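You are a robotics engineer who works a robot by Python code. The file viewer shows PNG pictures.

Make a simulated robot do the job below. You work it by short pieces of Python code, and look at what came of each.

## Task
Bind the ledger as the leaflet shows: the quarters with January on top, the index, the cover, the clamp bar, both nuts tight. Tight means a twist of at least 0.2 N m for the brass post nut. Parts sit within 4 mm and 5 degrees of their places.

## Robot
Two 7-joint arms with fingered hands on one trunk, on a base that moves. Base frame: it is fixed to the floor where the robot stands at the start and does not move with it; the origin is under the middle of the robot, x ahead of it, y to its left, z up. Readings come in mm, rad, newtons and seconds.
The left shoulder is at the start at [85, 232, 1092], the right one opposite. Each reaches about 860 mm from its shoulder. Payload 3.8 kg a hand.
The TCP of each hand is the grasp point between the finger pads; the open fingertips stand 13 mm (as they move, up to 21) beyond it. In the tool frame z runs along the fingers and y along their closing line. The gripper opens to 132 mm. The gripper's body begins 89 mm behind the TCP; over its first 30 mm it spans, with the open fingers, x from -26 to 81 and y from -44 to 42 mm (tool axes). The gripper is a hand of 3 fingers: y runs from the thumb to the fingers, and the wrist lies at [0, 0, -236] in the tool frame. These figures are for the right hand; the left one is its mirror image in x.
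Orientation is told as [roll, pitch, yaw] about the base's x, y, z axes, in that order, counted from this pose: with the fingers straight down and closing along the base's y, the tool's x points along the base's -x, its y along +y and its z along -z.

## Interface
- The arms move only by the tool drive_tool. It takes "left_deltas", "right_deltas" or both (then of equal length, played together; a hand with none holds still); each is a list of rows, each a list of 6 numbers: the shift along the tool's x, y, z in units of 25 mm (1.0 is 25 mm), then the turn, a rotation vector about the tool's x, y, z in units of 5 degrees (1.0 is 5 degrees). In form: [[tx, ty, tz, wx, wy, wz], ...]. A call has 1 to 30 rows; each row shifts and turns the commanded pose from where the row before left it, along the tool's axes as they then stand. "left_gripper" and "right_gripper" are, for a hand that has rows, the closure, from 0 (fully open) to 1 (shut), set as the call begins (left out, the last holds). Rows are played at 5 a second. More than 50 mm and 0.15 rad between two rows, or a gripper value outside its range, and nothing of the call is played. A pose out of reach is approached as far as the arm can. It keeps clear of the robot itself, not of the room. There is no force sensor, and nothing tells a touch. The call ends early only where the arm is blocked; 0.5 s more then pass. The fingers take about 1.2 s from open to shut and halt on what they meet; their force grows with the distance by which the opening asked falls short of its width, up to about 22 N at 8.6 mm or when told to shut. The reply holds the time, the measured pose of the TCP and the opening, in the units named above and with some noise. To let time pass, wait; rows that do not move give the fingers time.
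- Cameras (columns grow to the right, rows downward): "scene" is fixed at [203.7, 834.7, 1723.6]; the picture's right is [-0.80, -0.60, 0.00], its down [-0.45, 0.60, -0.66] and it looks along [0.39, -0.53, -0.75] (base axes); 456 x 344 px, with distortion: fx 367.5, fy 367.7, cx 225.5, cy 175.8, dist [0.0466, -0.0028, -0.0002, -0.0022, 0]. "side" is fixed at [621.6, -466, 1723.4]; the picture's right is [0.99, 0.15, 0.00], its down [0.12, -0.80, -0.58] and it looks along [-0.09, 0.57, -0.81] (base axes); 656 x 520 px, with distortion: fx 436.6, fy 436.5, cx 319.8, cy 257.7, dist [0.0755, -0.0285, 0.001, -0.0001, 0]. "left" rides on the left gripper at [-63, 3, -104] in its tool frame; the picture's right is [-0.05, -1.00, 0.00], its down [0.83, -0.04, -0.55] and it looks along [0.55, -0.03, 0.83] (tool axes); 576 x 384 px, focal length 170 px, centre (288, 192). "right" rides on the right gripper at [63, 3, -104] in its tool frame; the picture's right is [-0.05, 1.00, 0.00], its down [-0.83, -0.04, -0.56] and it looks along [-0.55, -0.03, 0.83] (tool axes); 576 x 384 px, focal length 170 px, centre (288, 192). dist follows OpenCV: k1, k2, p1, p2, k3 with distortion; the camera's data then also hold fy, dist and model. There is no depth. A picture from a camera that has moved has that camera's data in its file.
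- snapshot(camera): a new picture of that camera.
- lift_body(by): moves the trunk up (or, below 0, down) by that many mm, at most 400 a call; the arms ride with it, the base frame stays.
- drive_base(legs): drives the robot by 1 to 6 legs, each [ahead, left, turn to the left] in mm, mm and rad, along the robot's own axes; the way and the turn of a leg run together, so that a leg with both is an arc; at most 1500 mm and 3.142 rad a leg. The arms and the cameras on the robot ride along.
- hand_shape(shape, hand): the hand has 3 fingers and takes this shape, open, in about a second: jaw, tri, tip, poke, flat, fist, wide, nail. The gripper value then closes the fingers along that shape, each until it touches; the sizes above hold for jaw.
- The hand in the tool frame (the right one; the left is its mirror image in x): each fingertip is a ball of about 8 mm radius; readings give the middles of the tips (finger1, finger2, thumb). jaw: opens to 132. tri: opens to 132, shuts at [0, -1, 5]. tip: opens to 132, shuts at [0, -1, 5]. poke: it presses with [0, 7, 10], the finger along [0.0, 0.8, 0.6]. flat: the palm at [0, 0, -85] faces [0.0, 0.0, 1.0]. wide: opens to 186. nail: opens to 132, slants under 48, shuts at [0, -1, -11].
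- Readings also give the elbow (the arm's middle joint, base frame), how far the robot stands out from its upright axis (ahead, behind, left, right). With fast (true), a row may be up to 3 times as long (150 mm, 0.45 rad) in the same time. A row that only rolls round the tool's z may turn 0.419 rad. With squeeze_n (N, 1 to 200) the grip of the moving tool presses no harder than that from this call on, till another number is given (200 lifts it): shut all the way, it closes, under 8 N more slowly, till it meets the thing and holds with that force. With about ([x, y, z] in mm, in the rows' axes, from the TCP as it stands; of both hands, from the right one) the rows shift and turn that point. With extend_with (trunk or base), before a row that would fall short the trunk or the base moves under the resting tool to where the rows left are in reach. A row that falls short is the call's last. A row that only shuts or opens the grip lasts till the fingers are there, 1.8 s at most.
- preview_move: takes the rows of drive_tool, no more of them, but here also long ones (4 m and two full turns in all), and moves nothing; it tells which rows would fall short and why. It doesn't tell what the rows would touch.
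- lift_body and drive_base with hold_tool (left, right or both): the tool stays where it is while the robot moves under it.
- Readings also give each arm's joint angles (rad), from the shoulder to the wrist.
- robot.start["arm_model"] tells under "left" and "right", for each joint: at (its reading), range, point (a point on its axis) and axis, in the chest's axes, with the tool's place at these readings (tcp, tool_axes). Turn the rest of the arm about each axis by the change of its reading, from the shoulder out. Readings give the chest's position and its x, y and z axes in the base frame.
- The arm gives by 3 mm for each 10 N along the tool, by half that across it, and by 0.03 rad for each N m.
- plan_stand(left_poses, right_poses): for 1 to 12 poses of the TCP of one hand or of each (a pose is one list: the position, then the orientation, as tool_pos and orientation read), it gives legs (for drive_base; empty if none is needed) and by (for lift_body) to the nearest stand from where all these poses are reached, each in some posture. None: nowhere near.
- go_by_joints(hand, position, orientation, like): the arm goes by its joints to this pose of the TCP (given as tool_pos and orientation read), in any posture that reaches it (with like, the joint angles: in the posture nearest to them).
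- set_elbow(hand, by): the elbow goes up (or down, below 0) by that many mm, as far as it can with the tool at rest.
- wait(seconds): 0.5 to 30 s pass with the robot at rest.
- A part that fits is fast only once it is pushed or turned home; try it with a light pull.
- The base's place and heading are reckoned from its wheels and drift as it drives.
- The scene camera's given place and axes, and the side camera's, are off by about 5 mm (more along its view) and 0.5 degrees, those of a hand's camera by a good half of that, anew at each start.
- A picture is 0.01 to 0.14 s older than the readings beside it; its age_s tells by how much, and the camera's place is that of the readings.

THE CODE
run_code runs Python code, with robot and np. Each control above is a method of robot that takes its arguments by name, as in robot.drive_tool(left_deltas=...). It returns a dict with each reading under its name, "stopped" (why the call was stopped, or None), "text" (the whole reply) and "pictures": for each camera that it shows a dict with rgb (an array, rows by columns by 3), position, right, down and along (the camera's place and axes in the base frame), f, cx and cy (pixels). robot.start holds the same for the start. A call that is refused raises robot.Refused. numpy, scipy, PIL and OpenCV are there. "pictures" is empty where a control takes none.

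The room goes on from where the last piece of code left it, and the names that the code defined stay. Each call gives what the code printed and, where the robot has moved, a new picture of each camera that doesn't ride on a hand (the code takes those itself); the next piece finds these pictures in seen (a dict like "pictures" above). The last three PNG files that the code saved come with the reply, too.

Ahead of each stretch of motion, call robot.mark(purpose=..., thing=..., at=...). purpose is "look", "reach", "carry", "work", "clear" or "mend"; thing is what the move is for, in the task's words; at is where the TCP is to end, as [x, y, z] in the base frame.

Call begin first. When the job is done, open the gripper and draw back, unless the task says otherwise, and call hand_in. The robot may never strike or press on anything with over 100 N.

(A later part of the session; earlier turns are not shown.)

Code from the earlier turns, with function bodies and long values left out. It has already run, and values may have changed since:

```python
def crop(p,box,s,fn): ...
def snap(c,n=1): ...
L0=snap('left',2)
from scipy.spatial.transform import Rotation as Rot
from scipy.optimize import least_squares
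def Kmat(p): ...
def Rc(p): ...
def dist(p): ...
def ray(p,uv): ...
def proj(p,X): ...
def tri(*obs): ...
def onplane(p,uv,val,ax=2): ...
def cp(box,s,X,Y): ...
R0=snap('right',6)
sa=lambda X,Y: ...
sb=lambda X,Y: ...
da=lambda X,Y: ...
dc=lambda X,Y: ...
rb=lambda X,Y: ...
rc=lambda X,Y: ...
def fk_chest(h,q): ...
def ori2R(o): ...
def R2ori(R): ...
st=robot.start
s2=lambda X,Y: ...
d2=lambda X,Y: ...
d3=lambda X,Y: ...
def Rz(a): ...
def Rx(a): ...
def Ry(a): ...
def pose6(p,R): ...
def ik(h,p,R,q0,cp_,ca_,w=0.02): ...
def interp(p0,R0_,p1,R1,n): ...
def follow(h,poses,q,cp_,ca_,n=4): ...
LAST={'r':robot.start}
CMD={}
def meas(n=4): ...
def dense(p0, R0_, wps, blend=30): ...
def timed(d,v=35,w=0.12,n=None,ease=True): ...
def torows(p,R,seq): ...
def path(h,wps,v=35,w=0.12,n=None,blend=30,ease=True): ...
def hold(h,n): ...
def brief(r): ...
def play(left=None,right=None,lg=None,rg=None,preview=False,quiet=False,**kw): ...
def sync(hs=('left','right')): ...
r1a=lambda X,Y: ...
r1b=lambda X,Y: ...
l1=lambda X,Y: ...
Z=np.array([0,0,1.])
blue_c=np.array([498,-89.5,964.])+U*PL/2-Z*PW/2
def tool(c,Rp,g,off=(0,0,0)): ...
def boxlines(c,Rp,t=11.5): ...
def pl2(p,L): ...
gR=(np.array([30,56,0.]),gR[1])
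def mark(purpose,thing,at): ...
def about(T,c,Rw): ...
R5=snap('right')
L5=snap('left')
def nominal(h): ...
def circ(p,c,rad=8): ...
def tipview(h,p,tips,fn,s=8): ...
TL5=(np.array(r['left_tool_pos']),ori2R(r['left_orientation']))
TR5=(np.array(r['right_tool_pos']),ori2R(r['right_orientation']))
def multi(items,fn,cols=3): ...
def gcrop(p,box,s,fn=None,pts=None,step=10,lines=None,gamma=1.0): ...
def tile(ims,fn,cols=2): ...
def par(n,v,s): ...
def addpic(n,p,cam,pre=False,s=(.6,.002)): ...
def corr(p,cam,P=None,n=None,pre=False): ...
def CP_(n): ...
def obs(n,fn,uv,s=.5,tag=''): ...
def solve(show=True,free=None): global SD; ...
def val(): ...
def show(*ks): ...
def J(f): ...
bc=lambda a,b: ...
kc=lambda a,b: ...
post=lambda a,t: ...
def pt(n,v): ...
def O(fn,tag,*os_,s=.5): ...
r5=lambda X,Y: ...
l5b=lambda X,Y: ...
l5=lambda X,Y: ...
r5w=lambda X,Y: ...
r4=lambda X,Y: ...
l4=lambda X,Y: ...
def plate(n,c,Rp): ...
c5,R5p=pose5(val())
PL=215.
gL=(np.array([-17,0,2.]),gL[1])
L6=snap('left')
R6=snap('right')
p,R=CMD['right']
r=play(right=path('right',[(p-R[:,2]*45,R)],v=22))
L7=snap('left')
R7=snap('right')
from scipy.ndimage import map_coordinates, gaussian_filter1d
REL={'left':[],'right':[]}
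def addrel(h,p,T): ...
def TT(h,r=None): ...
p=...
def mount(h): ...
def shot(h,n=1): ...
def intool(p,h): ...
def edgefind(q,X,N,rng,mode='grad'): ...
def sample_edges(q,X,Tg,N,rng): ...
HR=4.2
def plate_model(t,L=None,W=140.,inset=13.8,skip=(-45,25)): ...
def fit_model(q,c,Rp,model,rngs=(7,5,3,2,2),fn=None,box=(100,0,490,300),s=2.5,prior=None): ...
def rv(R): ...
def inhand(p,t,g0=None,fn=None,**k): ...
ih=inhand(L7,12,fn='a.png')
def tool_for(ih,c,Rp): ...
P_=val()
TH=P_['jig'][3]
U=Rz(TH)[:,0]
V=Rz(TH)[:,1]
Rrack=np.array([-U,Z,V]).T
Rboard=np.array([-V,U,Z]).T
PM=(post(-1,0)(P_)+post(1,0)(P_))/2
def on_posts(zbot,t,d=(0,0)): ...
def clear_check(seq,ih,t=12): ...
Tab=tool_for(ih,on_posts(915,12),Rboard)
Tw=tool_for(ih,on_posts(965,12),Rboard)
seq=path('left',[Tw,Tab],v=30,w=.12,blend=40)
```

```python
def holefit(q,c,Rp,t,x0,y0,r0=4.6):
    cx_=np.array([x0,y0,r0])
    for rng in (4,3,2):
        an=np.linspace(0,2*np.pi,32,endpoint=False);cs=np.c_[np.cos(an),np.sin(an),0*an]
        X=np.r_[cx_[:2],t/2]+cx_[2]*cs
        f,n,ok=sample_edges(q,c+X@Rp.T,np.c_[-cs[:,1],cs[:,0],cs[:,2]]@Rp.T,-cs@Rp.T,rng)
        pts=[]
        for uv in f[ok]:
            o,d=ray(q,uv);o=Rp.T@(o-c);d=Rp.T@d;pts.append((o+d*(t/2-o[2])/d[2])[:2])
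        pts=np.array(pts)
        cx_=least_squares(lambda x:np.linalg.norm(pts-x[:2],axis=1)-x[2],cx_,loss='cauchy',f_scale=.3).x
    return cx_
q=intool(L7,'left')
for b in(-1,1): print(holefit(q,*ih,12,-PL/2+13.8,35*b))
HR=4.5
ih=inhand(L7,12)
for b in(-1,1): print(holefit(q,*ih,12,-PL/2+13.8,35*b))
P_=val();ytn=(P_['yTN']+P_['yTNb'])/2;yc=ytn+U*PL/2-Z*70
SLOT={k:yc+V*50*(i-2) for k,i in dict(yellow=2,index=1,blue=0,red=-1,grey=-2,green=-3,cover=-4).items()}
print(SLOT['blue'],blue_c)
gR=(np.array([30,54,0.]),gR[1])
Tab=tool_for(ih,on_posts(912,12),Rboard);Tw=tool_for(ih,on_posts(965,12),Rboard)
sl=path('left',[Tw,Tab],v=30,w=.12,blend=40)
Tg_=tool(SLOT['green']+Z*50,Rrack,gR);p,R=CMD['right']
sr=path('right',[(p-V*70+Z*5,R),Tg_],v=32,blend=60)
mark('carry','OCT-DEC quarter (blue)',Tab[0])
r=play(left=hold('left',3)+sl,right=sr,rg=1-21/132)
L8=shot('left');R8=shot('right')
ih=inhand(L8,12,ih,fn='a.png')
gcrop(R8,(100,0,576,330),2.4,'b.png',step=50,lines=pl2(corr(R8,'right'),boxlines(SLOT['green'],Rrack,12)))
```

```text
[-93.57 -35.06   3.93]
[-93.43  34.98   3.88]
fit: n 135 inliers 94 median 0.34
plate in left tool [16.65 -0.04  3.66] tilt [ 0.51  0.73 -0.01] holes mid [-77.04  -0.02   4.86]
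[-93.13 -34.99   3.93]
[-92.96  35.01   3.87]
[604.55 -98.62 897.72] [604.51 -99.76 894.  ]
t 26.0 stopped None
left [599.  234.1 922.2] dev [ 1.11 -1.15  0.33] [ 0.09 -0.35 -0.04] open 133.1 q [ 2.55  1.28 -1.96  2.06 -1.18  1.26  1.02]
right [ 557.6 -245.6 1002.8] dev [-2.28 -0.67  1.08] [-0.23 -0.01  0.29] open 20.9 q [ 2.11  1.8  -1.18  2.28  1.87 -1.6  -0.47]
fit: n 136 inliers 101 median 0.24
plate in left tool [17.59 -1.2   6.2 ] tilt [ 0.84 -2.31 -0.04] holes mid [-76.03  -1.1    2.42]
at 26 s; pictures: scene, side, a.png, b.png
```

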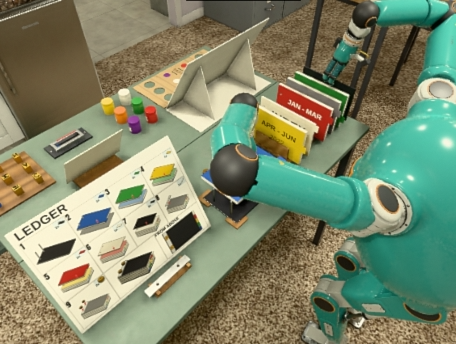

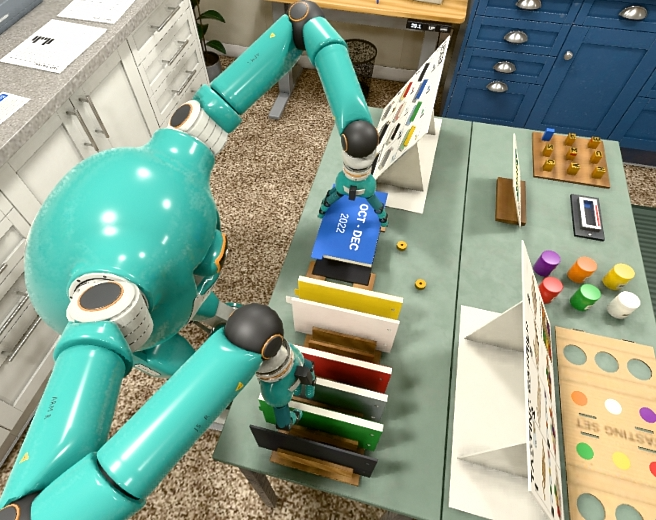

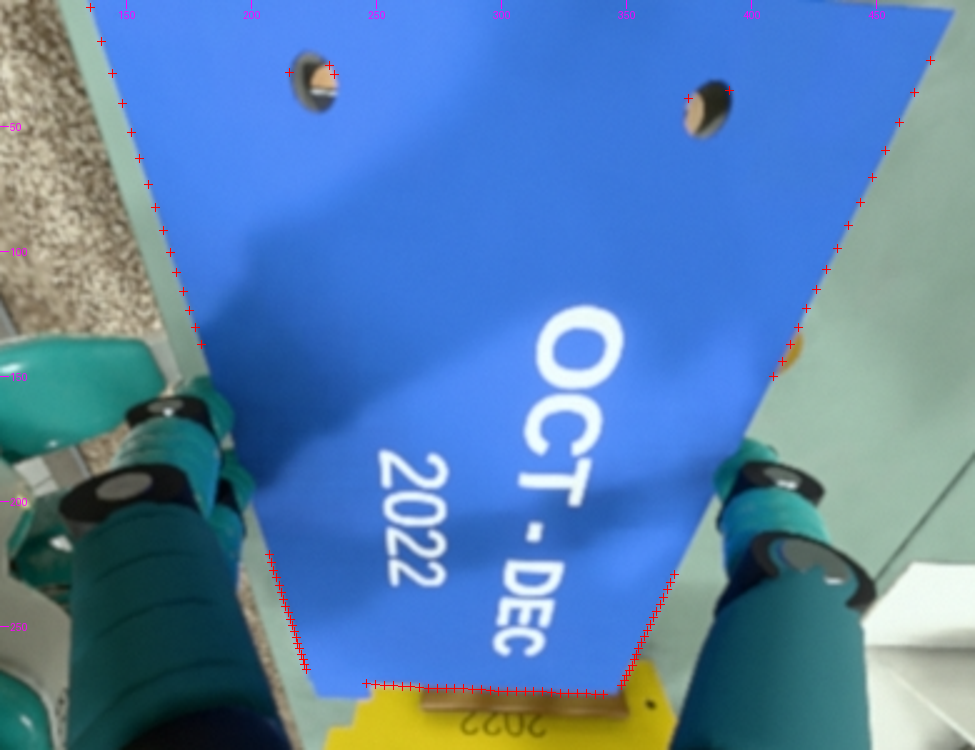

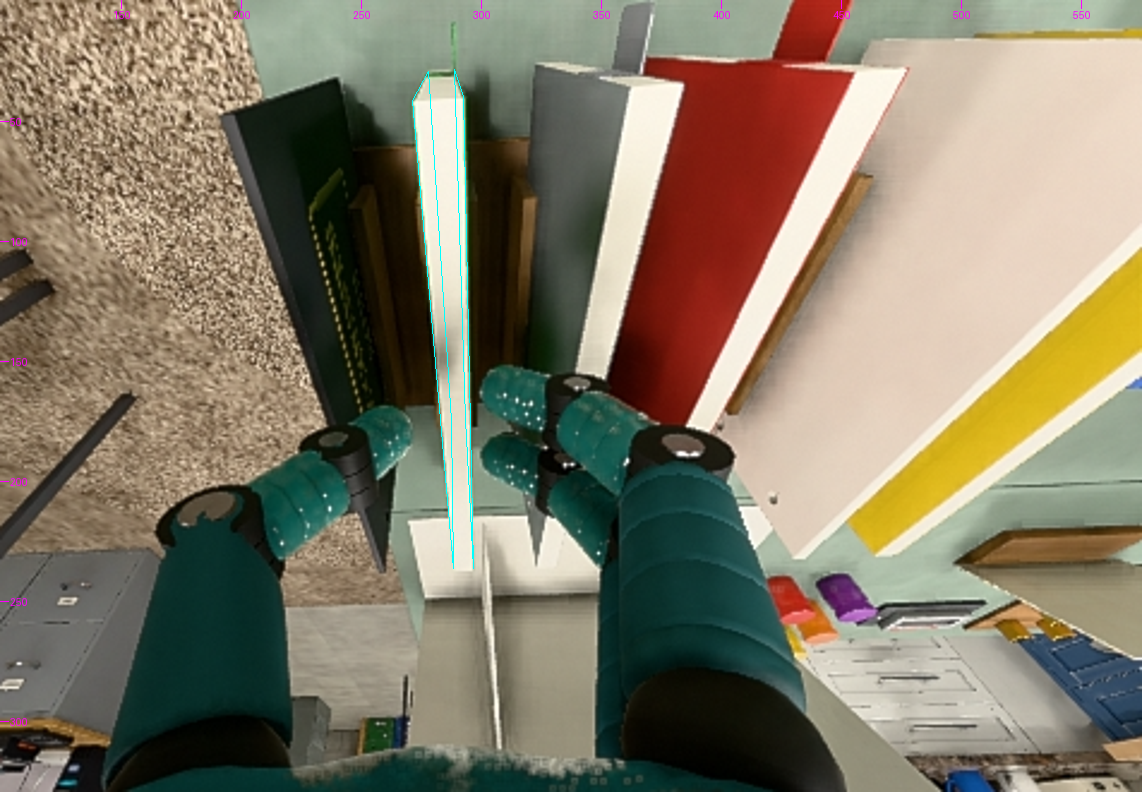

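```python
HR=3.95;INS=14.0
def inhand(p,t,g0=None,fn=None,**k):
    q=intool(p,'left');c0,Rp0=g0 if g0 is not None else (-gL[1].T@gL[0],gL[1].T)
    c,Rp=fit_model(q,c0,Rp0,list(plate_model(t,inset=INS,**k)),fn=fn)
    hs=[holefit(q,c,Rp,t,-PL/2+INS,35*b,HR) for b in(-1,1)]
    print('plate in left tool',c,'tilt',rv(Rp@gL[1]),'holes mid',c+Rp@[-PL/2+INS,0,0],'holes',*hs);return c,Rp
def on_posts(zbot,t,d=(0,0)): return PM*[1,1,0]+U*d[0]+V*(d[1]-(PL/2-INS))+Z*(zbot+t/2)
ih=inhand(L8,12,ih)
def jiglines(P=None,posts=True):
    P=P or val();L=[[bc(a,b)(P) for a,b in [(-1,-1),(1,-1),(1,1),(-1,1),(-1,-1)]]]
    if posts:
        for a in(-1,1):
            t=post(a,1)(P);L.append([t+1.5*np.array([np.cos(x),np.sin(x),0]) for x in np.linspace(0,2*np.pi,12)])
    return L
def holeview(p,ih,t,fn,s=12,extra=[]):
    q=corr(p,'left');qt=intool(p,'left');ims=[]
    for b in(-1,1):
        c=proj(qt,ih[0]+ih[1]@[-PL/2+INS,35*b,t/2])[0];box=(int(c[0]-18),max(0,int(c[1]-18)),int(c[0]+18),max(0,int(c[1]-18))+36)
        ims.append(gcrop(q,box,s,lines=pl2(q,jiglines()),gamma=.8))
    tile(ims+extra,fn,cols=2+len(extra))
def holes_world(p,ih,t):
    pm,Rm=p['T']
    for b in(-1,1):
        X=pm+Rm@(ih[0]+ih[1]@[-PL/2+INS,35*b,-t/2]);d=X-PM-U*35*b
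        print('hole',b,'off u,v',np.array([d@U,d@V]),'bottom z %.1f'%X[2])
    print('plate tilt vs level',rv(Rm@ih[1]@Rboard.T))
holeview(L8,ih,12,'a.png');holes_world(L8,ih,12)
S8=seen['scene'];gcrop(S8,(190,160,270,235),10,'b.png')
```

```text
fit: n 135 inliers 131 median 0.33
plate in left tool [16.87 -1.35  5.97] tilt [ 0.57 -2.23  0.01] holes mid [-76.56  -1.35   2.34] holes [-93.62 -35.03   3.91] [-93.47  35.08   3.88]
hole -1 off u,v [3.06 0.21] bottom z 914.7
hole 1 off u,v [3.05 0.09] bottom z 915.2
plate tilt vs level [ 2.97 -0.71 -0.09]
at 26 s; pictures: a.png, b.png
```

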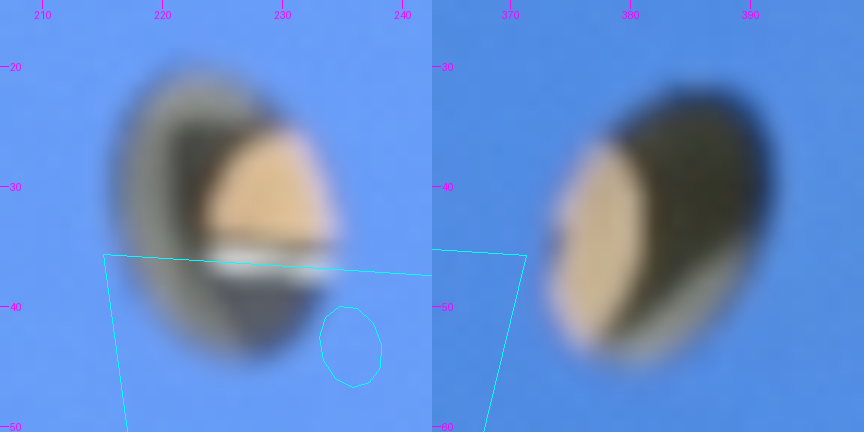

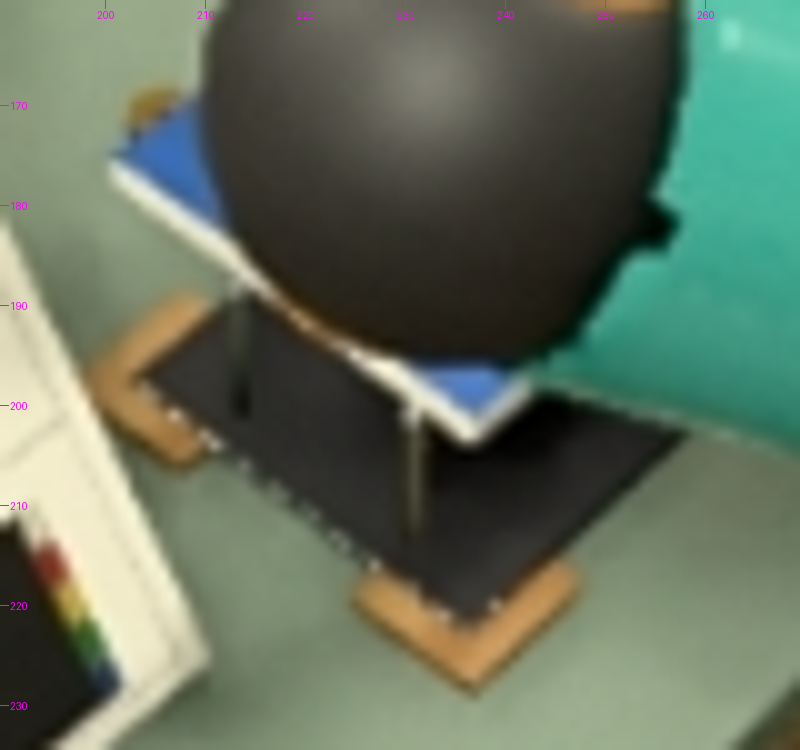

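```python
def world_plate(p,ih):
    pm,Rm=p['T'];return pm+Rm@ih[0],Rm@ih[1]
cw,Rw=world_plate(L8,ih)
qS=corr(snap('scene',3),'scene',pre=True);qD=corr(snap('side',3),'side',pre=True);q=corr(L8,'left')
P_=val()
ims=[gcrop(qS,(195,165,255,230),9,lines=pl2(qS,boxlines(cw,Rw,12)+jiglines())),gcrop(qD,(300,200,390,290),6.5,lines=pl2(qD,boxlines(cw,Rw,12)+jiglines()))]
yh=SLOT['yellow']+Rrack@[-PL/2+INS,-35,6]
ims.append(gcrop(q,(300,250,390,310),6,lines=pl2(q,boxlines(SLOT['yellow'],Rrack,12)),pts=proj(q,yh)))
ims.append(gcrop(q,(390,120,450,160),9,lines=[proj(q,[P_['nut1']+13*np.array([np.cos(x),np.sin(x),0]) for x in np.linspace(0,6.29,30)])]))
tile(ims,'a.png')
```

```text
at 26 s; pictures: a.png
```

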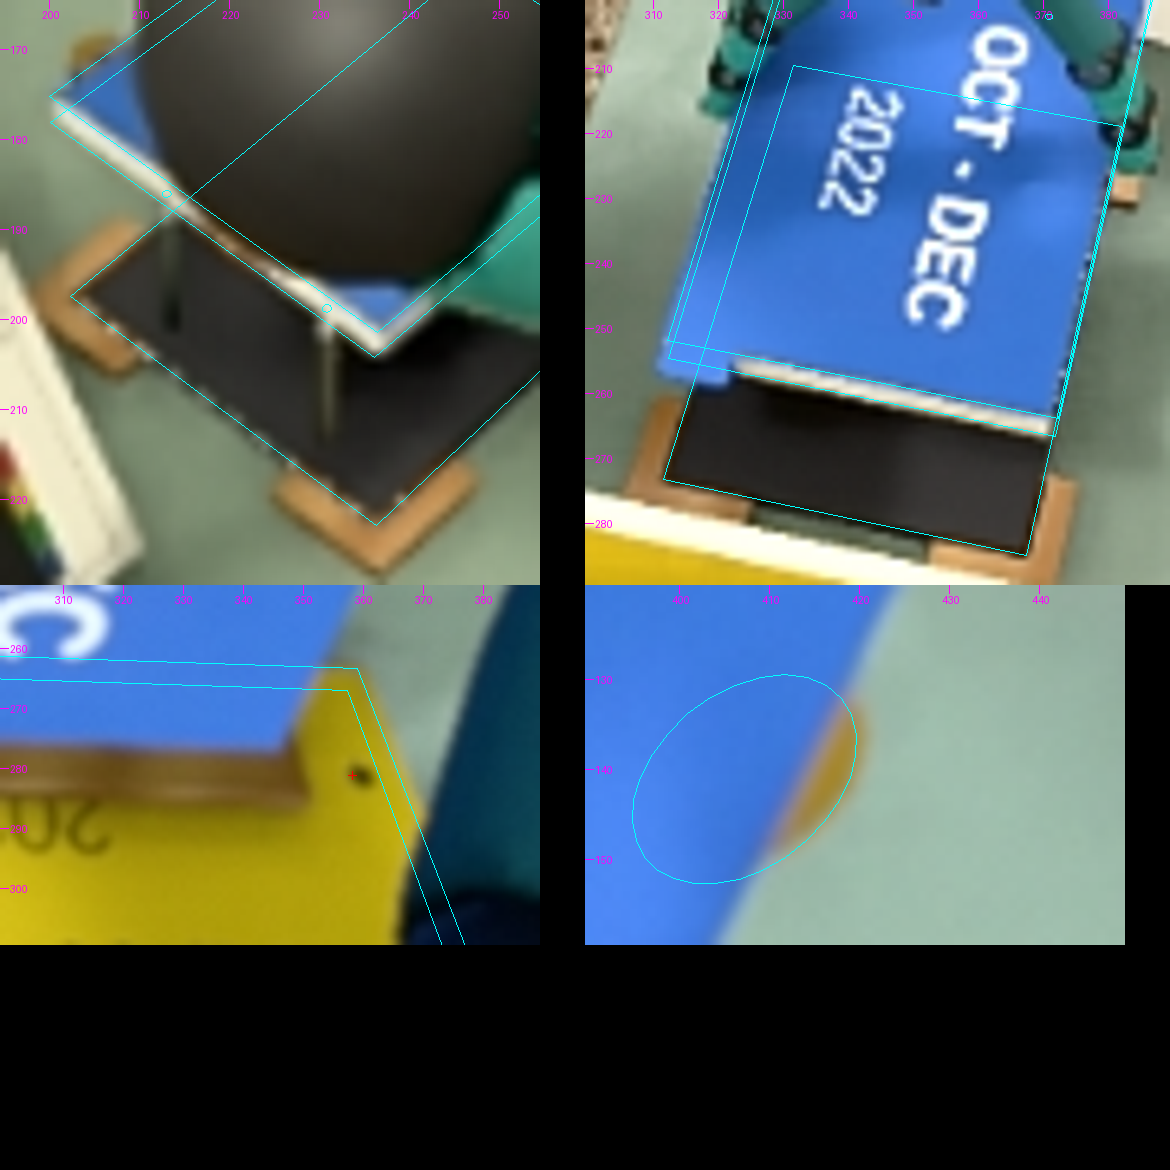

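```python
PM0=PM.copy();PM=PM0+U*1.9
def cmd_for(p,T,h='left'):
    pm,Rm=p['T'];pc,Rc_=CMD[h]
    return (T[0]-(pm-pc),(Rc_@Rm.T)@T[1])
A=cmd_for(L8,tool_for(ih,on_posts(904,12),Rboard));B=cmd_for(L8,tool_for(ih,on_posts(890,12),Rboard))
mark('carry','OCT-DEC quarter (blue)',B[0])
r=play(left=path('left',[A],n=3,ease=False)+[A]+timed(dense(*A,[B]),n=4,ease=False))
L9=shot('left');ih=inhand(L9,12,ih);holes_world(L9,ih,12);holeview(L9,ih,12,'a.png')
```

```text
t 28.1 stopped None
left [598.2 235.9 901.9] dev [1.24 0.22 0.93] [ 0.19 -0.42 -0.25] open 132.8 q [ 2.49  1.31 -1.96  2.07 -1.2   1.2   1.  ]
right [ 557.6 -245.6 1002.8] dev [-2.28 -0.67  1.08] [-0.23 -0.01  0.17] open 20.9 q [ 2.11  1.8  -1.18  2.28  1.87 -1.6  -0.47]
fit: n 135 inliers 126 median 0.31
plate in left tool [16.93 -1.01  6.12] tilt [ 0.52 -2.34  0.  ] holes mid [-76.49  -1.     2.31] holes [-93.62 -35.02   3.86] [-93.5   35.09   3.85]
hole -1 off u,v [-0.67 -0.08] bottom z 890.5
hole 1 off u,v [-0.67 -0.29] bottom z 890.5
plate tilt vs level [ 0.26 -0.   -0.17]
at 28 s; pictures: scene, side, a.png
```

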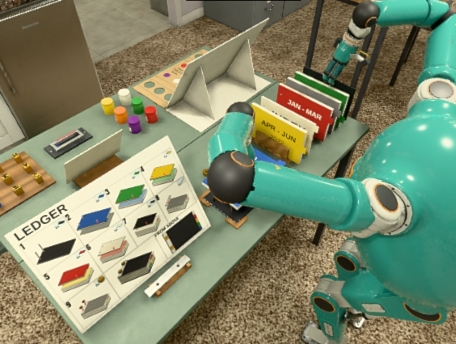

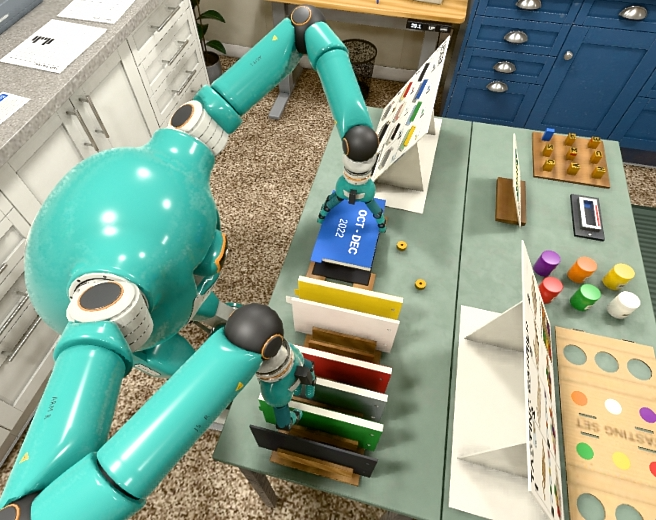

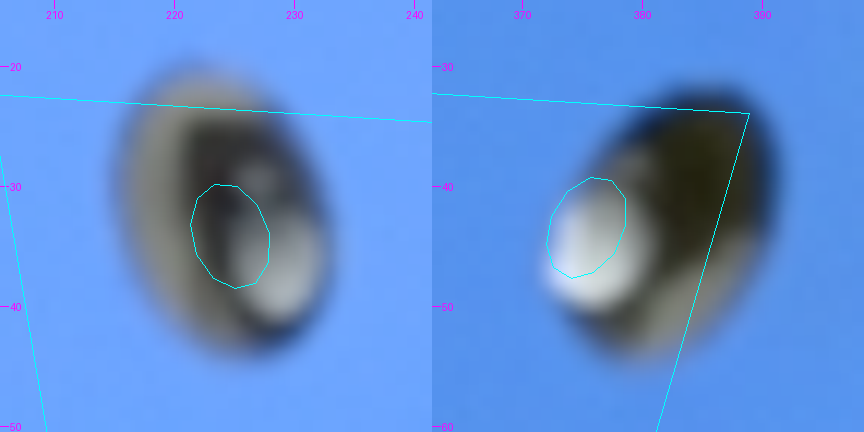

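```python
PM=PM0+U*1.2-V*0.8;TIPZ=896.
B=cmd_for(L9,tool_for(ih,on_posts(827,12),Rboard))
Tg_=cmd_for(R8,tool(SLOT['green']+V*0.6,Rrack,gR),'right')
mark('carry','OCT-DEC quarter (blue)',B[0])
sl=path('left',[B],v=9)
r=play(left=sl,right=path('right',[Tg_],n=len(sl)))
L10=shot('left');R10=shot('right');ih=inhand(L10,12,ih);holes_world(L10,ih,12)
q=corr(L10,'left');qS=corr(snap('scene',2),'scene',pre=True);cw,Rw=world_plate(L10,ih)
tile([gcrop(q,(100,0,490,300),1.8,step=50,lines=pl2(q,jiglines(posts=False))),gcrop(R10,(190,0,400,270),2,step=50)],'a.png')
gcrop(qS,(190,150,295,235),7,'b.png')
```

```text
t 30.3 stopped None
left [597.6 235.8 838.2] dev [0.5  0.7  0.38] [ 0.44 -0.42 -0.42] open 132.7 q [ 2.38  1.25 -2.02  2.09 -1.32  1.06  1.05]
right [ 562.1 -243.9  953. ] dev [-0.35 -1.19  1.76] [-0.09  0.21  0.16] open 20.9 q [ 2.    1.8  -1.23  2.34  1.76 -1.48 -0.44]
fit: n 127 inliers 122 median 0.36
plate in left tool [16.87 -1.03  6.55] tilt [ 0.44 -2.37  0.03] holes mid [-76.55  -1.06   2.68] holes [-93.55 -35.18   4.02] [-93.56  35.28   4.  ]
hole -1 off u,v [-0.38  0.63] bottom z 826.4
hole 1 off u,v [-0.38  0.4 ] bottom z 826.4
plate tilt vs level [ 0.25  0.03 -0.19]
at 30 s; pictures: scene, side, a.png, b.png
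```

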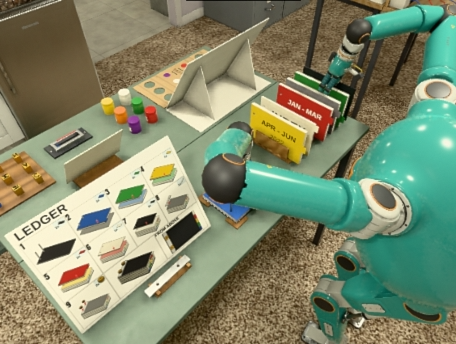

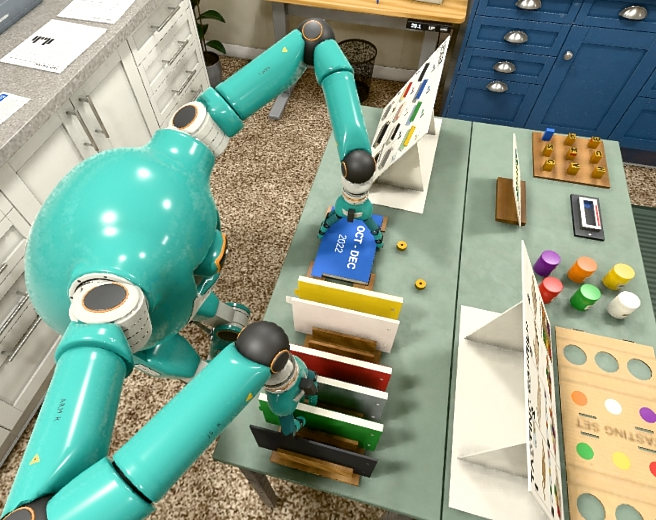

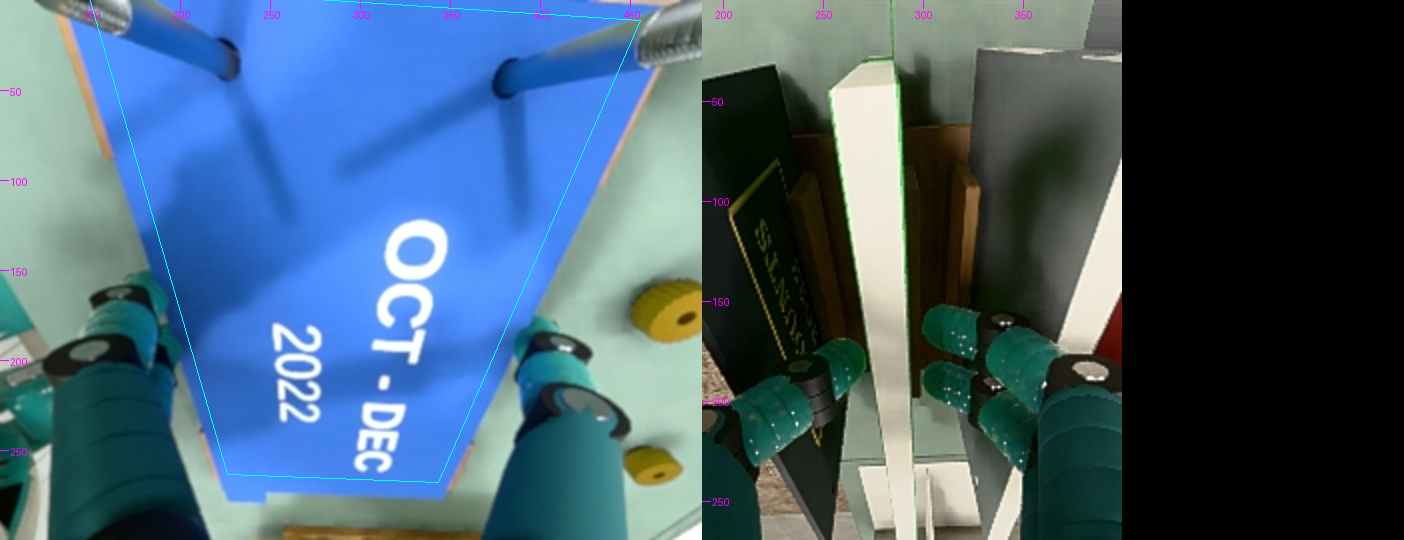

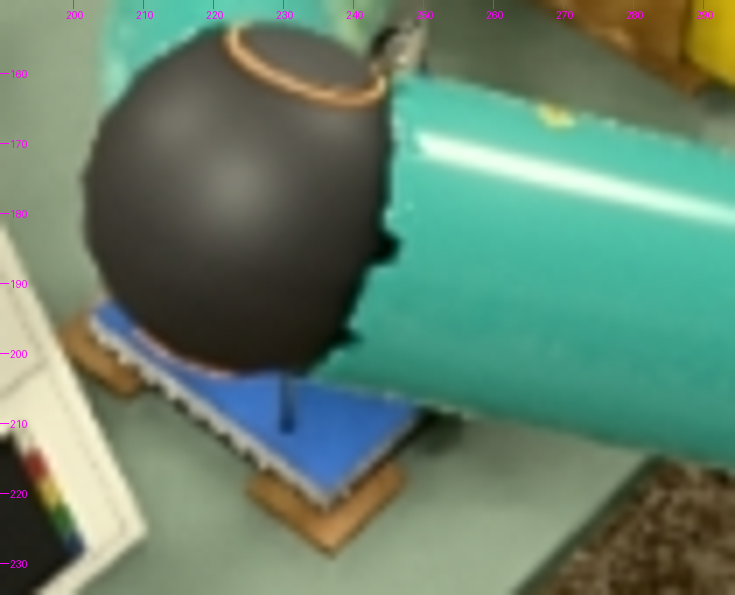

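```python
mark('clear','OCT-DEC quarter (blue)',CMD['left'][0]+Z*85)
play(left=hold('left',1),right=hold('right',1),lg=1-164/186,rg=1.0)
L10b=shot('left');ihb=inhand(L10b,12,ih);holes_world(L10b,ihb,12)
mark('carry','JUL-SEP quarter (green)',CMD['right'][0]+Z*100)
sr=path('right',[(CMD['right'][0]+Z*100,CMD['right'][1])],v=22)
r=play(left=path('left',[(CMD['left'][0]+Z*90,CMD['left'][1])],n=len(sr)),right=sr)
L11=shot('left');R11=shot('right');q=corr(L11,'left');qr=corr(R11,'right')
gcrop(q,(120,0,480,260),3,'a.png',step=50,lines=pl2(q,jiglines()))
gcrop(qr,(190,0,400,290),2,'b.png',step=50,lines=pl2(qr,boxlines(SLOT['green']+Z*100,Rrack,12)))
```

```text
t 32.5 stopped None
left [597.7 235.6 838.1] dev [0.6  0.5  0.28] [ 0.24 -0.17 -0.43] open 164.6 q [ 2.38  1.25 -2.02  2.08 -1.32  1.06  1.05]
right [ 562.2 -244.   952.8] dev [-0.25 -1.29  1.56] [0.02 0.2  0.24] open 7.3 q [ 2.    1.8  -1.23  2.34  1.76 -1.48 -0.44]
fit: n 129 inliers 124 median 0.36
plate in left tool [16.75 -1.3   7.23] tilt [ 0.9  -2.1   0.04] holes mid [-76.69  -1.34   3.81] holes [-93.52 -35.13   4.  ] [-93.56  35.21   3.98]
hole -1 off u,v [-0.    0.46] bottom z 824.9
hole 1 off u,v [-0.01  0.22] bottom z 825.2
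plate tilt vs level [-0.2  -0.25 -0.2 ]
t 34.4 stopped None
left [598.3 234.4 928.5] dev [ 1.2  -0.7   0.68] [ 0.12 -0.22  0.03] open 164.6 q [ 2.53  1.32 -1.93  2.05 -1.14  1.26  0.98]
right [ 562.2 -243.6 1052.5] dev [-0.25 -0.89  1.26] [0.15 0.3  0.15] open 7.3 q [ 2.28  1.75 -1.21  2.17  1.95 -1.73 -0.49]
at 34 s; pictures: scene, side, a.png, b.png
```

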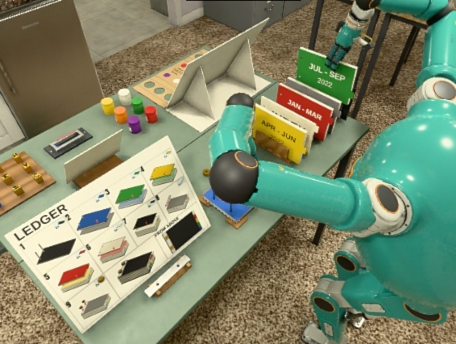

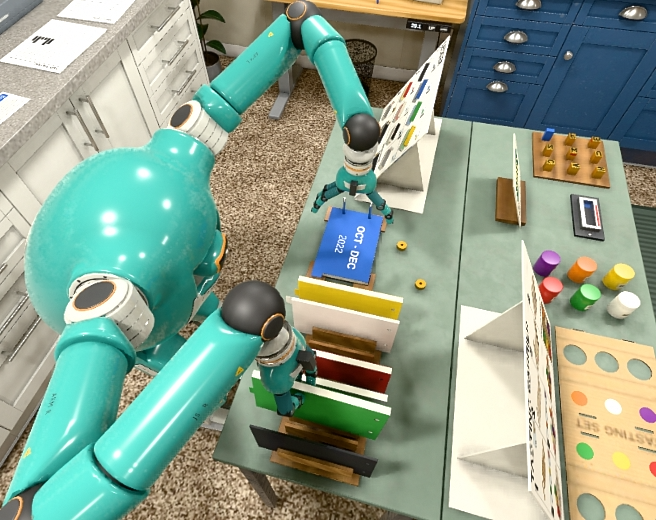

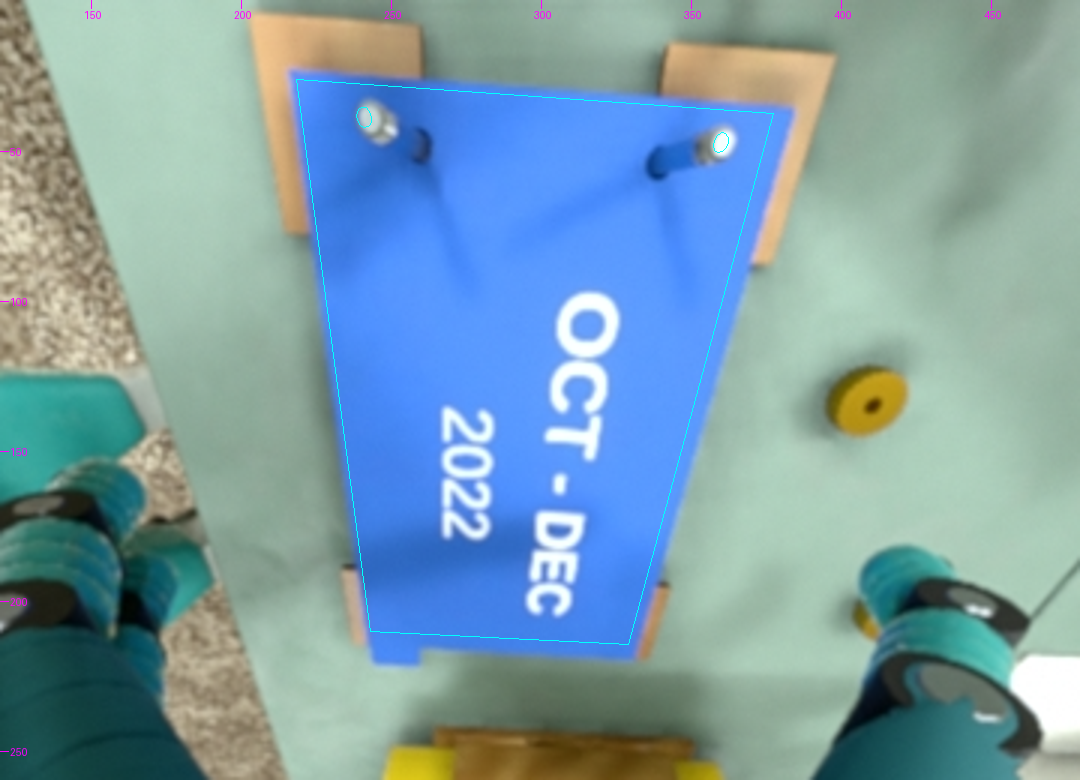

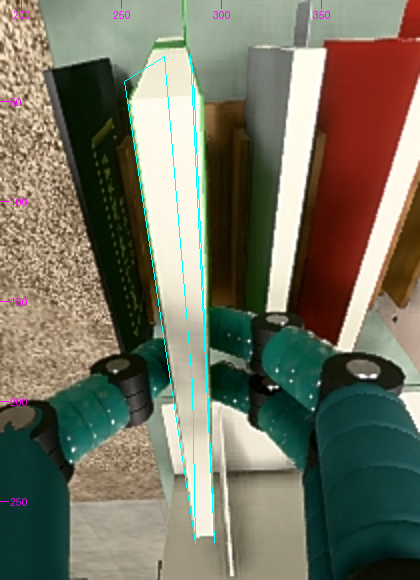

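```python
PM=PM0+U*1.0-V*0.3;ZB=825.
HOR=Rrack.copy();HOc=np.array([572,55,1066.])
gL=(np.array([-17,0,0.5]),gL[1])
def to_handover(name,label,t,fix=4):
    Rfix=Rot.from_rotvec(-V*np.radians(fix)).as_matrix()
    T1=tool(SLOT[name]+Z*176,Rrack,gR);T1=(T1[0],Rfix@T1[1]);T2=tool(HOc+Z*2,HOR,gR);T2=(T2[0],Rfix@T2[1])
    sl=path('left',[tool(HOc+Z*2,HOR,gL,(0,0,45))],w=0.135)
    sr=path('right',[T1,T2],v=30,blend=25)
    if len(sr)<len(sl): sr=path('right',[T1,T2],v=30,blend=25,n=len(sl))
    mark('carry',label,T2[0])
    r=play(left=sl,right=sr)
    return look_handover(t)
def look_handover(t,c0=None,R0_=None):
    global Lh,Rh
    Lh=shot('left');Rh=shot('right');q=corr(Lh,'left');qr=corr(Rh,'right')
    if c0 is None: c0=HOc+np.array([-2,-2,3.]);R0_=HOR
    c,Rp=fit_model(q,c0,R0_,list(plate_model(t,inset=INS,skip=None)),rngs=(12,9,7,5,3,2,2))
    pm,Rm=Rh['T'];print('plate',c,'tilt',rv(Rp@HOR.T),'right TCP in plate frame',Rp.T@(pm-c))
    tile([gcrop(q,(170,0,450,290),2.2,step=50,lines=pl2(q,boxlines(c,Rp,t)[1:])),gcrop(qr,(220,0,360,290),2.2,step=50,lines=pl2(qr,boxlines(c,Rp,t)))],'a.png')
    return c,Rp
ch,Rhp=to_handover('green','JUL-SEP quarter (green)',12)
```

```text
t 38.3 stopped None
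left [ 594.2   98.  1066.6] dev [ 0.79 -0.6  -1.4 ] [ 0.3  -0.38 -0.18] open 164.7 q [ 1.67  1.48 -1.22  2.02  0.19  0.74 -1.77]
right [ 542.4   57.8 1123.8] dev [ 0.25 -0.16  1.8 ] [ 0.26  0.33 -0.06] open 7.3 q [ 2.6   0.8  -1.2   1.81  1.98 -1.79  0.18]
fit: n 203 inliers 179 median 0.2
plate [ 571.53   52.51 1069.71] tilt [-1.42  1.07 -0.31] right TCP in plate frame [29.76 53.    0.8 ]
at 38 s; pictures: scene, side, a.png
```

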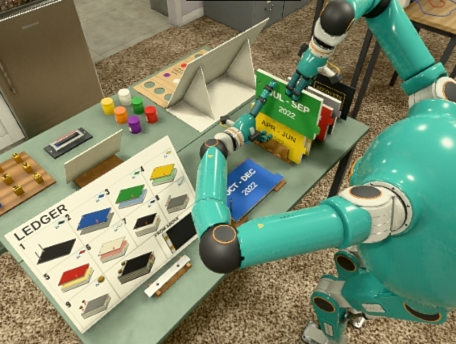

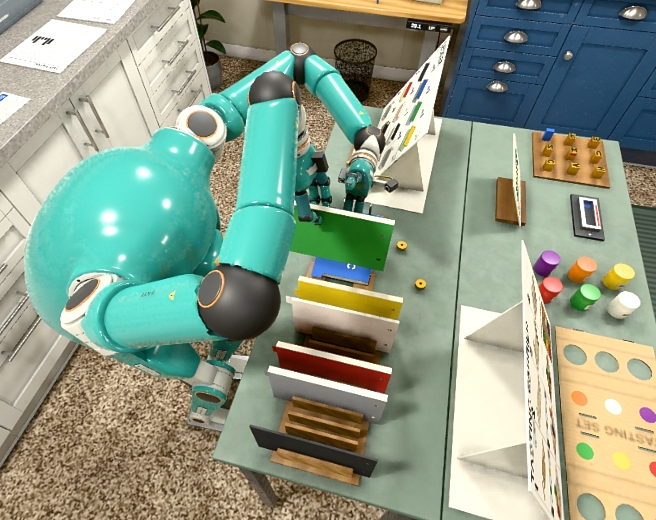

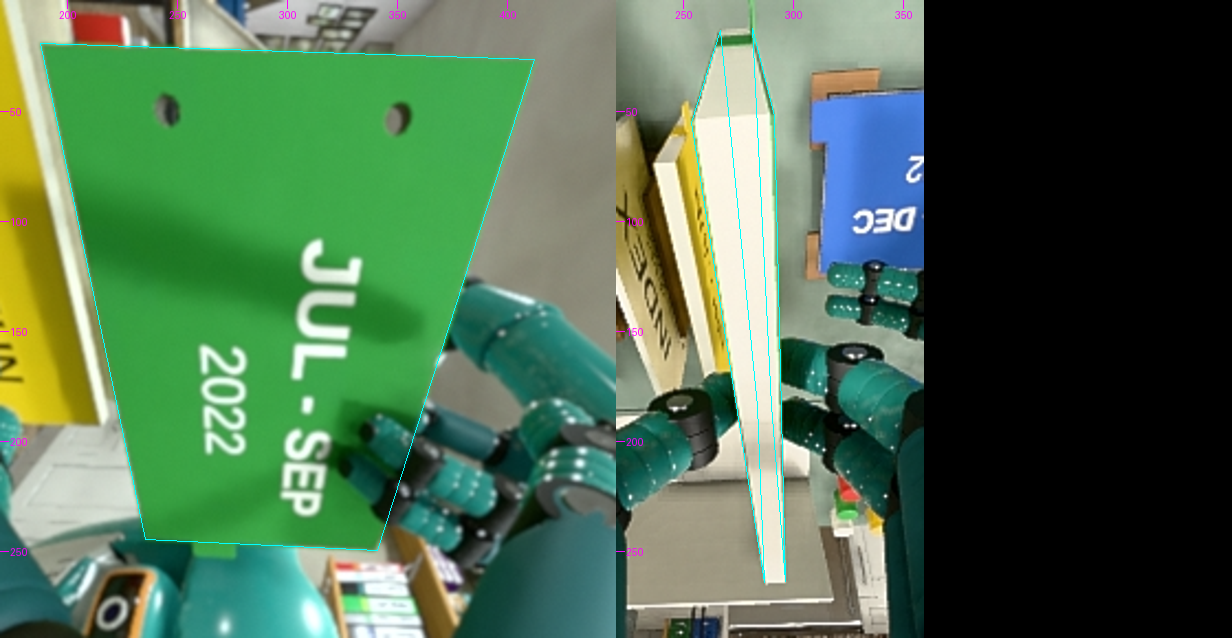

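```python
gL=(np.array([-16,0,0.5]),gL[1])
def take_over(c,Rp,t,label,dz=0.):
    global ih,Lt
    T=cmd_for(Lh,tool(c,Rp,gL,(0,0,dz)))
    mark('reach',label,T[0])
    play(left=path('left',[T],v=16),lg=1-158/186,quiet=True)
    r=play(left=hold('left',1),lg=1.0,quiet=True);print('left opening',r['left_opening'],r['left_fingertips'])
    Lt=shot('left');ih=inhand(Lt,t)
    assert 128<r['left_opening']<141 and -2.5<ih[0][2]<5, 'check grip'
def release_right(label,t):
    global ih,Lt
    mark('clear',label,CMD['right'][0]-CMD['right'][1][:,2]*45)
    r=play(right=hold('right',1),rg=1-(t+12)/132,quiet=True);print('left opening',r['left_opening'])
    Lt=shot('left');ih=inhand(Lt,t,ih)
def carry_to_posts(label,t,nxt,tn):
    global ih,Lp_,Rn
    # right hand rises off the plate and goes on to the next one; left follows once it is clear
    p,R=CMD['right'];up=p-R[:,2]*48
    Tab=tool_for(ih,on_posts(909,t),Rboard);Tw=tool_for(ih,on_posts(965,t),Rboard)
    sl=path('left',[Tw,Tab],v=30,w=.125,blend=40);clear_check(sl,ih,t)
    if nxt is None: wps=[(up,R,20),(up-V*200-U*60,R)]
    else:
        Tn=tool(SLOT[nxt]+Z*50,Rrack,gR);dv=min(90,abs((Tn[0]-up)@V)*.9);wps=[(up,R,20),(up-V*dv,R,50),Tn]
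    sr=path('right',wps,v=30)
    mark('carry',label,Tab[0])
    r=play(left=hold('left',5)+sl,right=sr,rg=1-(tn+9)/132)
    Lp_=shot('left');Rn=shot('right');ih=inhand(Lp_,t,ih);holes_world(Lp_,ih,t)
take_over(ch,Rhp,12,'JUL-SEP quarter (green)')
release_right('JUL-SEP quarter (green)',12)
gcrop(Lt,(120,0,490,300),1.8,'a.png',step=50)
```

```text
left opening 136.6 [[-12.1, 77.2, 4.3], [11.9, 76.7, 3.6], [-0.3, -76.3, 3.2]]
fit: n 134 inliers 114 median 0.31
plate in left tool [14.83 -0.51  1.75] tilt [0.59 0.54 0.56] holes mid [-78.67  -1.44   2.63] holes [-93.5  -35.04   3.87] [-93.46  35.09   3.96]
left opening 133.3
fit: n 130 inliers 113 median 0.25
plate in left tool [14.91  0.09  2.11] tilt [0.48 0.23 0.57] holes mid [-78.58  -0.84   2.47] holes [-93.49 -35.02   3.91] [-93.5   35.08   3.95]
at 42 s; pictures: scene, side, a.png
```

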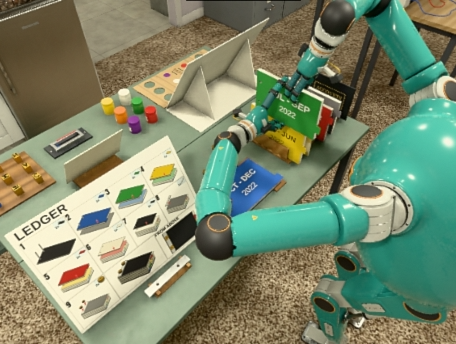

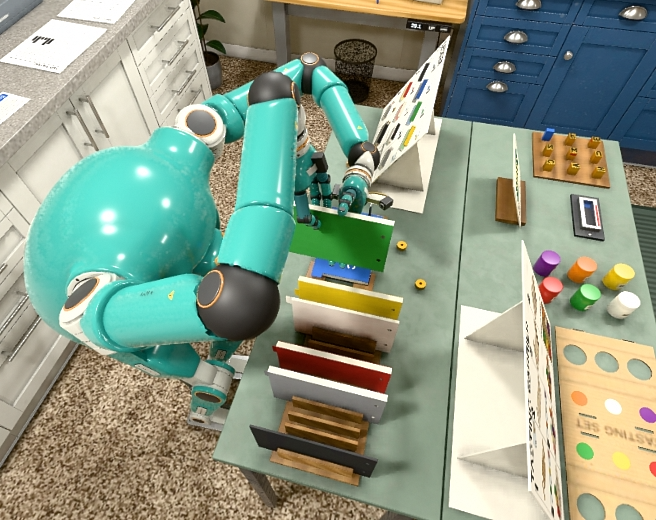

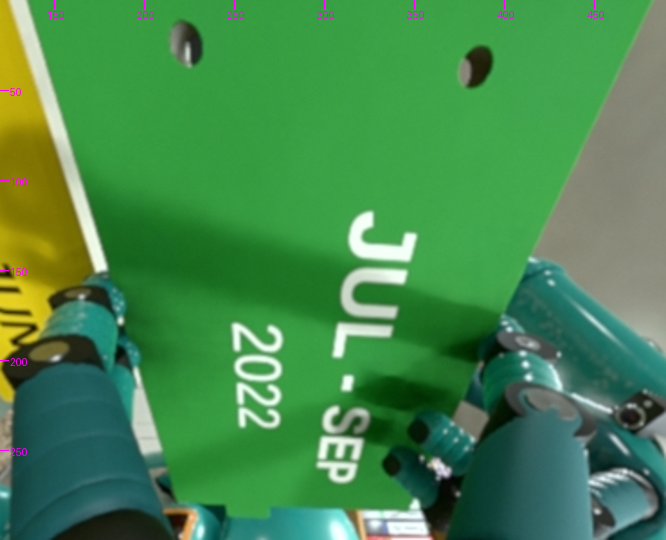

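```python
def hands_clear(sl,sr,ih,t):
    g=np.array([[x,y,0] for x in np.linspace(-PL/2,PL/2+15,14) for y in np.linspace(-70,70,9)])
    n=max(len(sl),len(sr));out=[]
    for i in range(n):
        pl_,Rl=sl[min(i,len(sl)-1)];pr_,Rr=sr[min(i,len(sr)-1)]
        X=(pl_+(ih[0]+g@ih[1].T)@Rl.T-pr_)@Rr
        d=lambda lo,hi:np.linalg.norm(np.maximum(0,np.maximum(np.array(lo)-X,X-np.array(hi))),axis=1).min()
        out.append(round(min(d([-24,-55,-89],[24,55,14]),d([-30,-45,-260],[81,45,-89]))-t/2))
    return out
def carry_to_posts(label,t,nxt,tn,dry=False):
    global ih,Lp_,Rn
    p,R=CMD['right'];up=p-R[:,2]*48
    Tab=tool_for(ih,on_posts(909,t),Rboard);Tw=tool_for(ih,on_posts(965,t),Rboard)
    sl=hold('left',4)+path('left',[Tw,Tab],v=30,w=.125,blend=40);clear_check(sl,ih,t)
    if nxt is None: sr=path('right',[(up,R,20),(up-V*220-U*80,R)],v=30)
    else:
        Tn=tool(SLOT[nxt]+Z*50,Rrack,gR);dv=min(90,abs((Tn[0]-up)@V))
        s1=path('right',[(up,R,20),(up-V*dv,R)],v=26)
        sr=s1+timed(dense(*s1[-1],[Tn]),n=len(sl)-len(s1)-2) if dv<90 else path('right',[(up,R,20),(up-V*dv,R,50),Tn],v=22)
    hc=hands_clear(sl,sr,ih,t);print(len(sl),len(sr),hc)
    assert min(hc[4:])>12
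    if dry: return
    mark('carry',label,Tab[0])
    r=play(left=sl,right=sr,rg=1-(tn+9)/132)
    Lp_=shot('left');Rn=shot('right');ih=inhand(Lp_,t,ih);holes_world(Lp_,ih,t)
    if nxt is not None:
        qr=corr(Rn,'right');gcrop(qr,(200,0,380,270),2.5,'b.png',step=50,lines=pl2(qr,boxlines(SLOT[nxt],Rrack,tn)))
def start_on_posts(t):
    global ih,Lq
    A=cmd_for(Lp_,tool_for(ih,on_posts(902,t),Rboard));B=cmd_for(Lp_,tool_for(ih,on_posts(TIPZ-min(7,t),t),Rboard))
    play(left=path('left',[A],n=2,ease=False)+[A]+timed(dense(*A,[B]),n=3,ease=False),quiet=True)
    Lq=shot('left');ih=inhand(Lq,t,ih);holes_world(Lq,ih,t);holeview(Lq,ih,t,'a.png',s=9)
carry_to_posts('JUL-SEP quarter (green)',12,'yellow',12)
start_on_posts(12)
```

```text
clearance rack 26 posts 6
24 22 [-6, -6, 3, 3, 2, -3, -6, -6, -6, -6, -6, -6, -6, -6, -6, -6, -6, -6, -4, 6, 21, 42, 62, 72]
Traceback (most recent call last):
  File "code34", line 34, in <module>
    carry_to_posts('JUL-SEP quarter (green)',12,'yellow',12)
    ~~~~~~~~~~~~~~^^^^^^^^^^^^^^^^^^^^^^^^^^^^^^^^^^^^^^^^^^
  File "code34", line 22, in carry_to_posts
    assert min(hc[4:])>12
           ^^^^^^^^^^^^^^
AssertionError
at 42 s; pictures: none, as the robot has not moved
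```

```python
def slerp(Ra,Rb,s): return Rot.from_rotvec(Rot.from_matrix(Rb@Ra.T).as_rotvec()*s).as_matrix()@Ra
def carry_to_posts(label,t,nxt,tn,dry=False):
    global ih,Lp_,Rn
    p,R=CMD['right'];up=p-R[:,2]*50
    Tab=tool_for(ih,on_posts(909,t),Rboard);Tw=tool_for(ih,on_posts(965,t),Rboard)
    pl_,Rl=CMD['left'];Tm=(pl_+V*110-Z*22-U*10,slerp(Rl,Tw[1],.22))
    sl=hold('left',3)+path('left',[Tm,Tw,Tab],v=32,w=.125,blend=40);clear_check(sl,ih,t)
    if nxt is None: sr=path('right',[(up,R,20),(up-V*220-U*80,R)],v=30)
    else:
        Tn=tool(SLOT[nxt]+Z*50,Rrack,gR);dv=min(90,abs((Tn[0]-up)@V))
        s1=path('right',[(up,R,20),(up-V*dv,R)],v=26)
        sr=s1+timed(dense(*s1[-1],[Tn]),n=len(sl)-len(s1)-1) if dv<90 else path('right',[(up,R,20),(up-V*dv,R,50),Tn],v=22)
    hc=hands_clear(sl,sr,ih,t);print(len(sl),len(sr),hc)
    if dry: return play(left=sl,right=sr,preview=True)
    assert min(hc[4:])>12
    mark('carry',label,Tab[0])
    r=play(left=sl,right=sr,rg=1-(tn+9)/132)
    Lp_=shot('left');Rn=shot('right');ih=inhand(Lp_,t,ih);holes_world(Lp_,ih,t)
    if nxt is not None:
        qr=corr(Rn,'right');gcrop(qr,(200,0,380,270),2.5,'b.png',step=50,lines=pl2(qr,boxlines(SLOT[nxt],Rrack,tn)))
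x=carry_to_posts('JUL-SEP quarter (green)',12,'yellow',12,dry=True)
```

```text
clearance rack 26 posts 6
23 22 [-6, -6, 1, 4, 6, 29, 37, 37, 32, 23, 15, 10, 6, 3, 1, 2, 5, 11, 19, 30, 43, 61, 72]
23 rows: every row is in reach
left fingertips at the last pose, as now bent (base frame): [[524.0, 252.0, 914.0], [522.0, 228.0, 915.0], [676.0, 226.0, 914.0]]
right fingertips at the last pose, as now bent (base frame): [[575.0, 24.0, 995.0], [599.0, 22.0, 999.0], [582.0, -19.0, 998.0]]
at 42 s; pictures: scene, side
```

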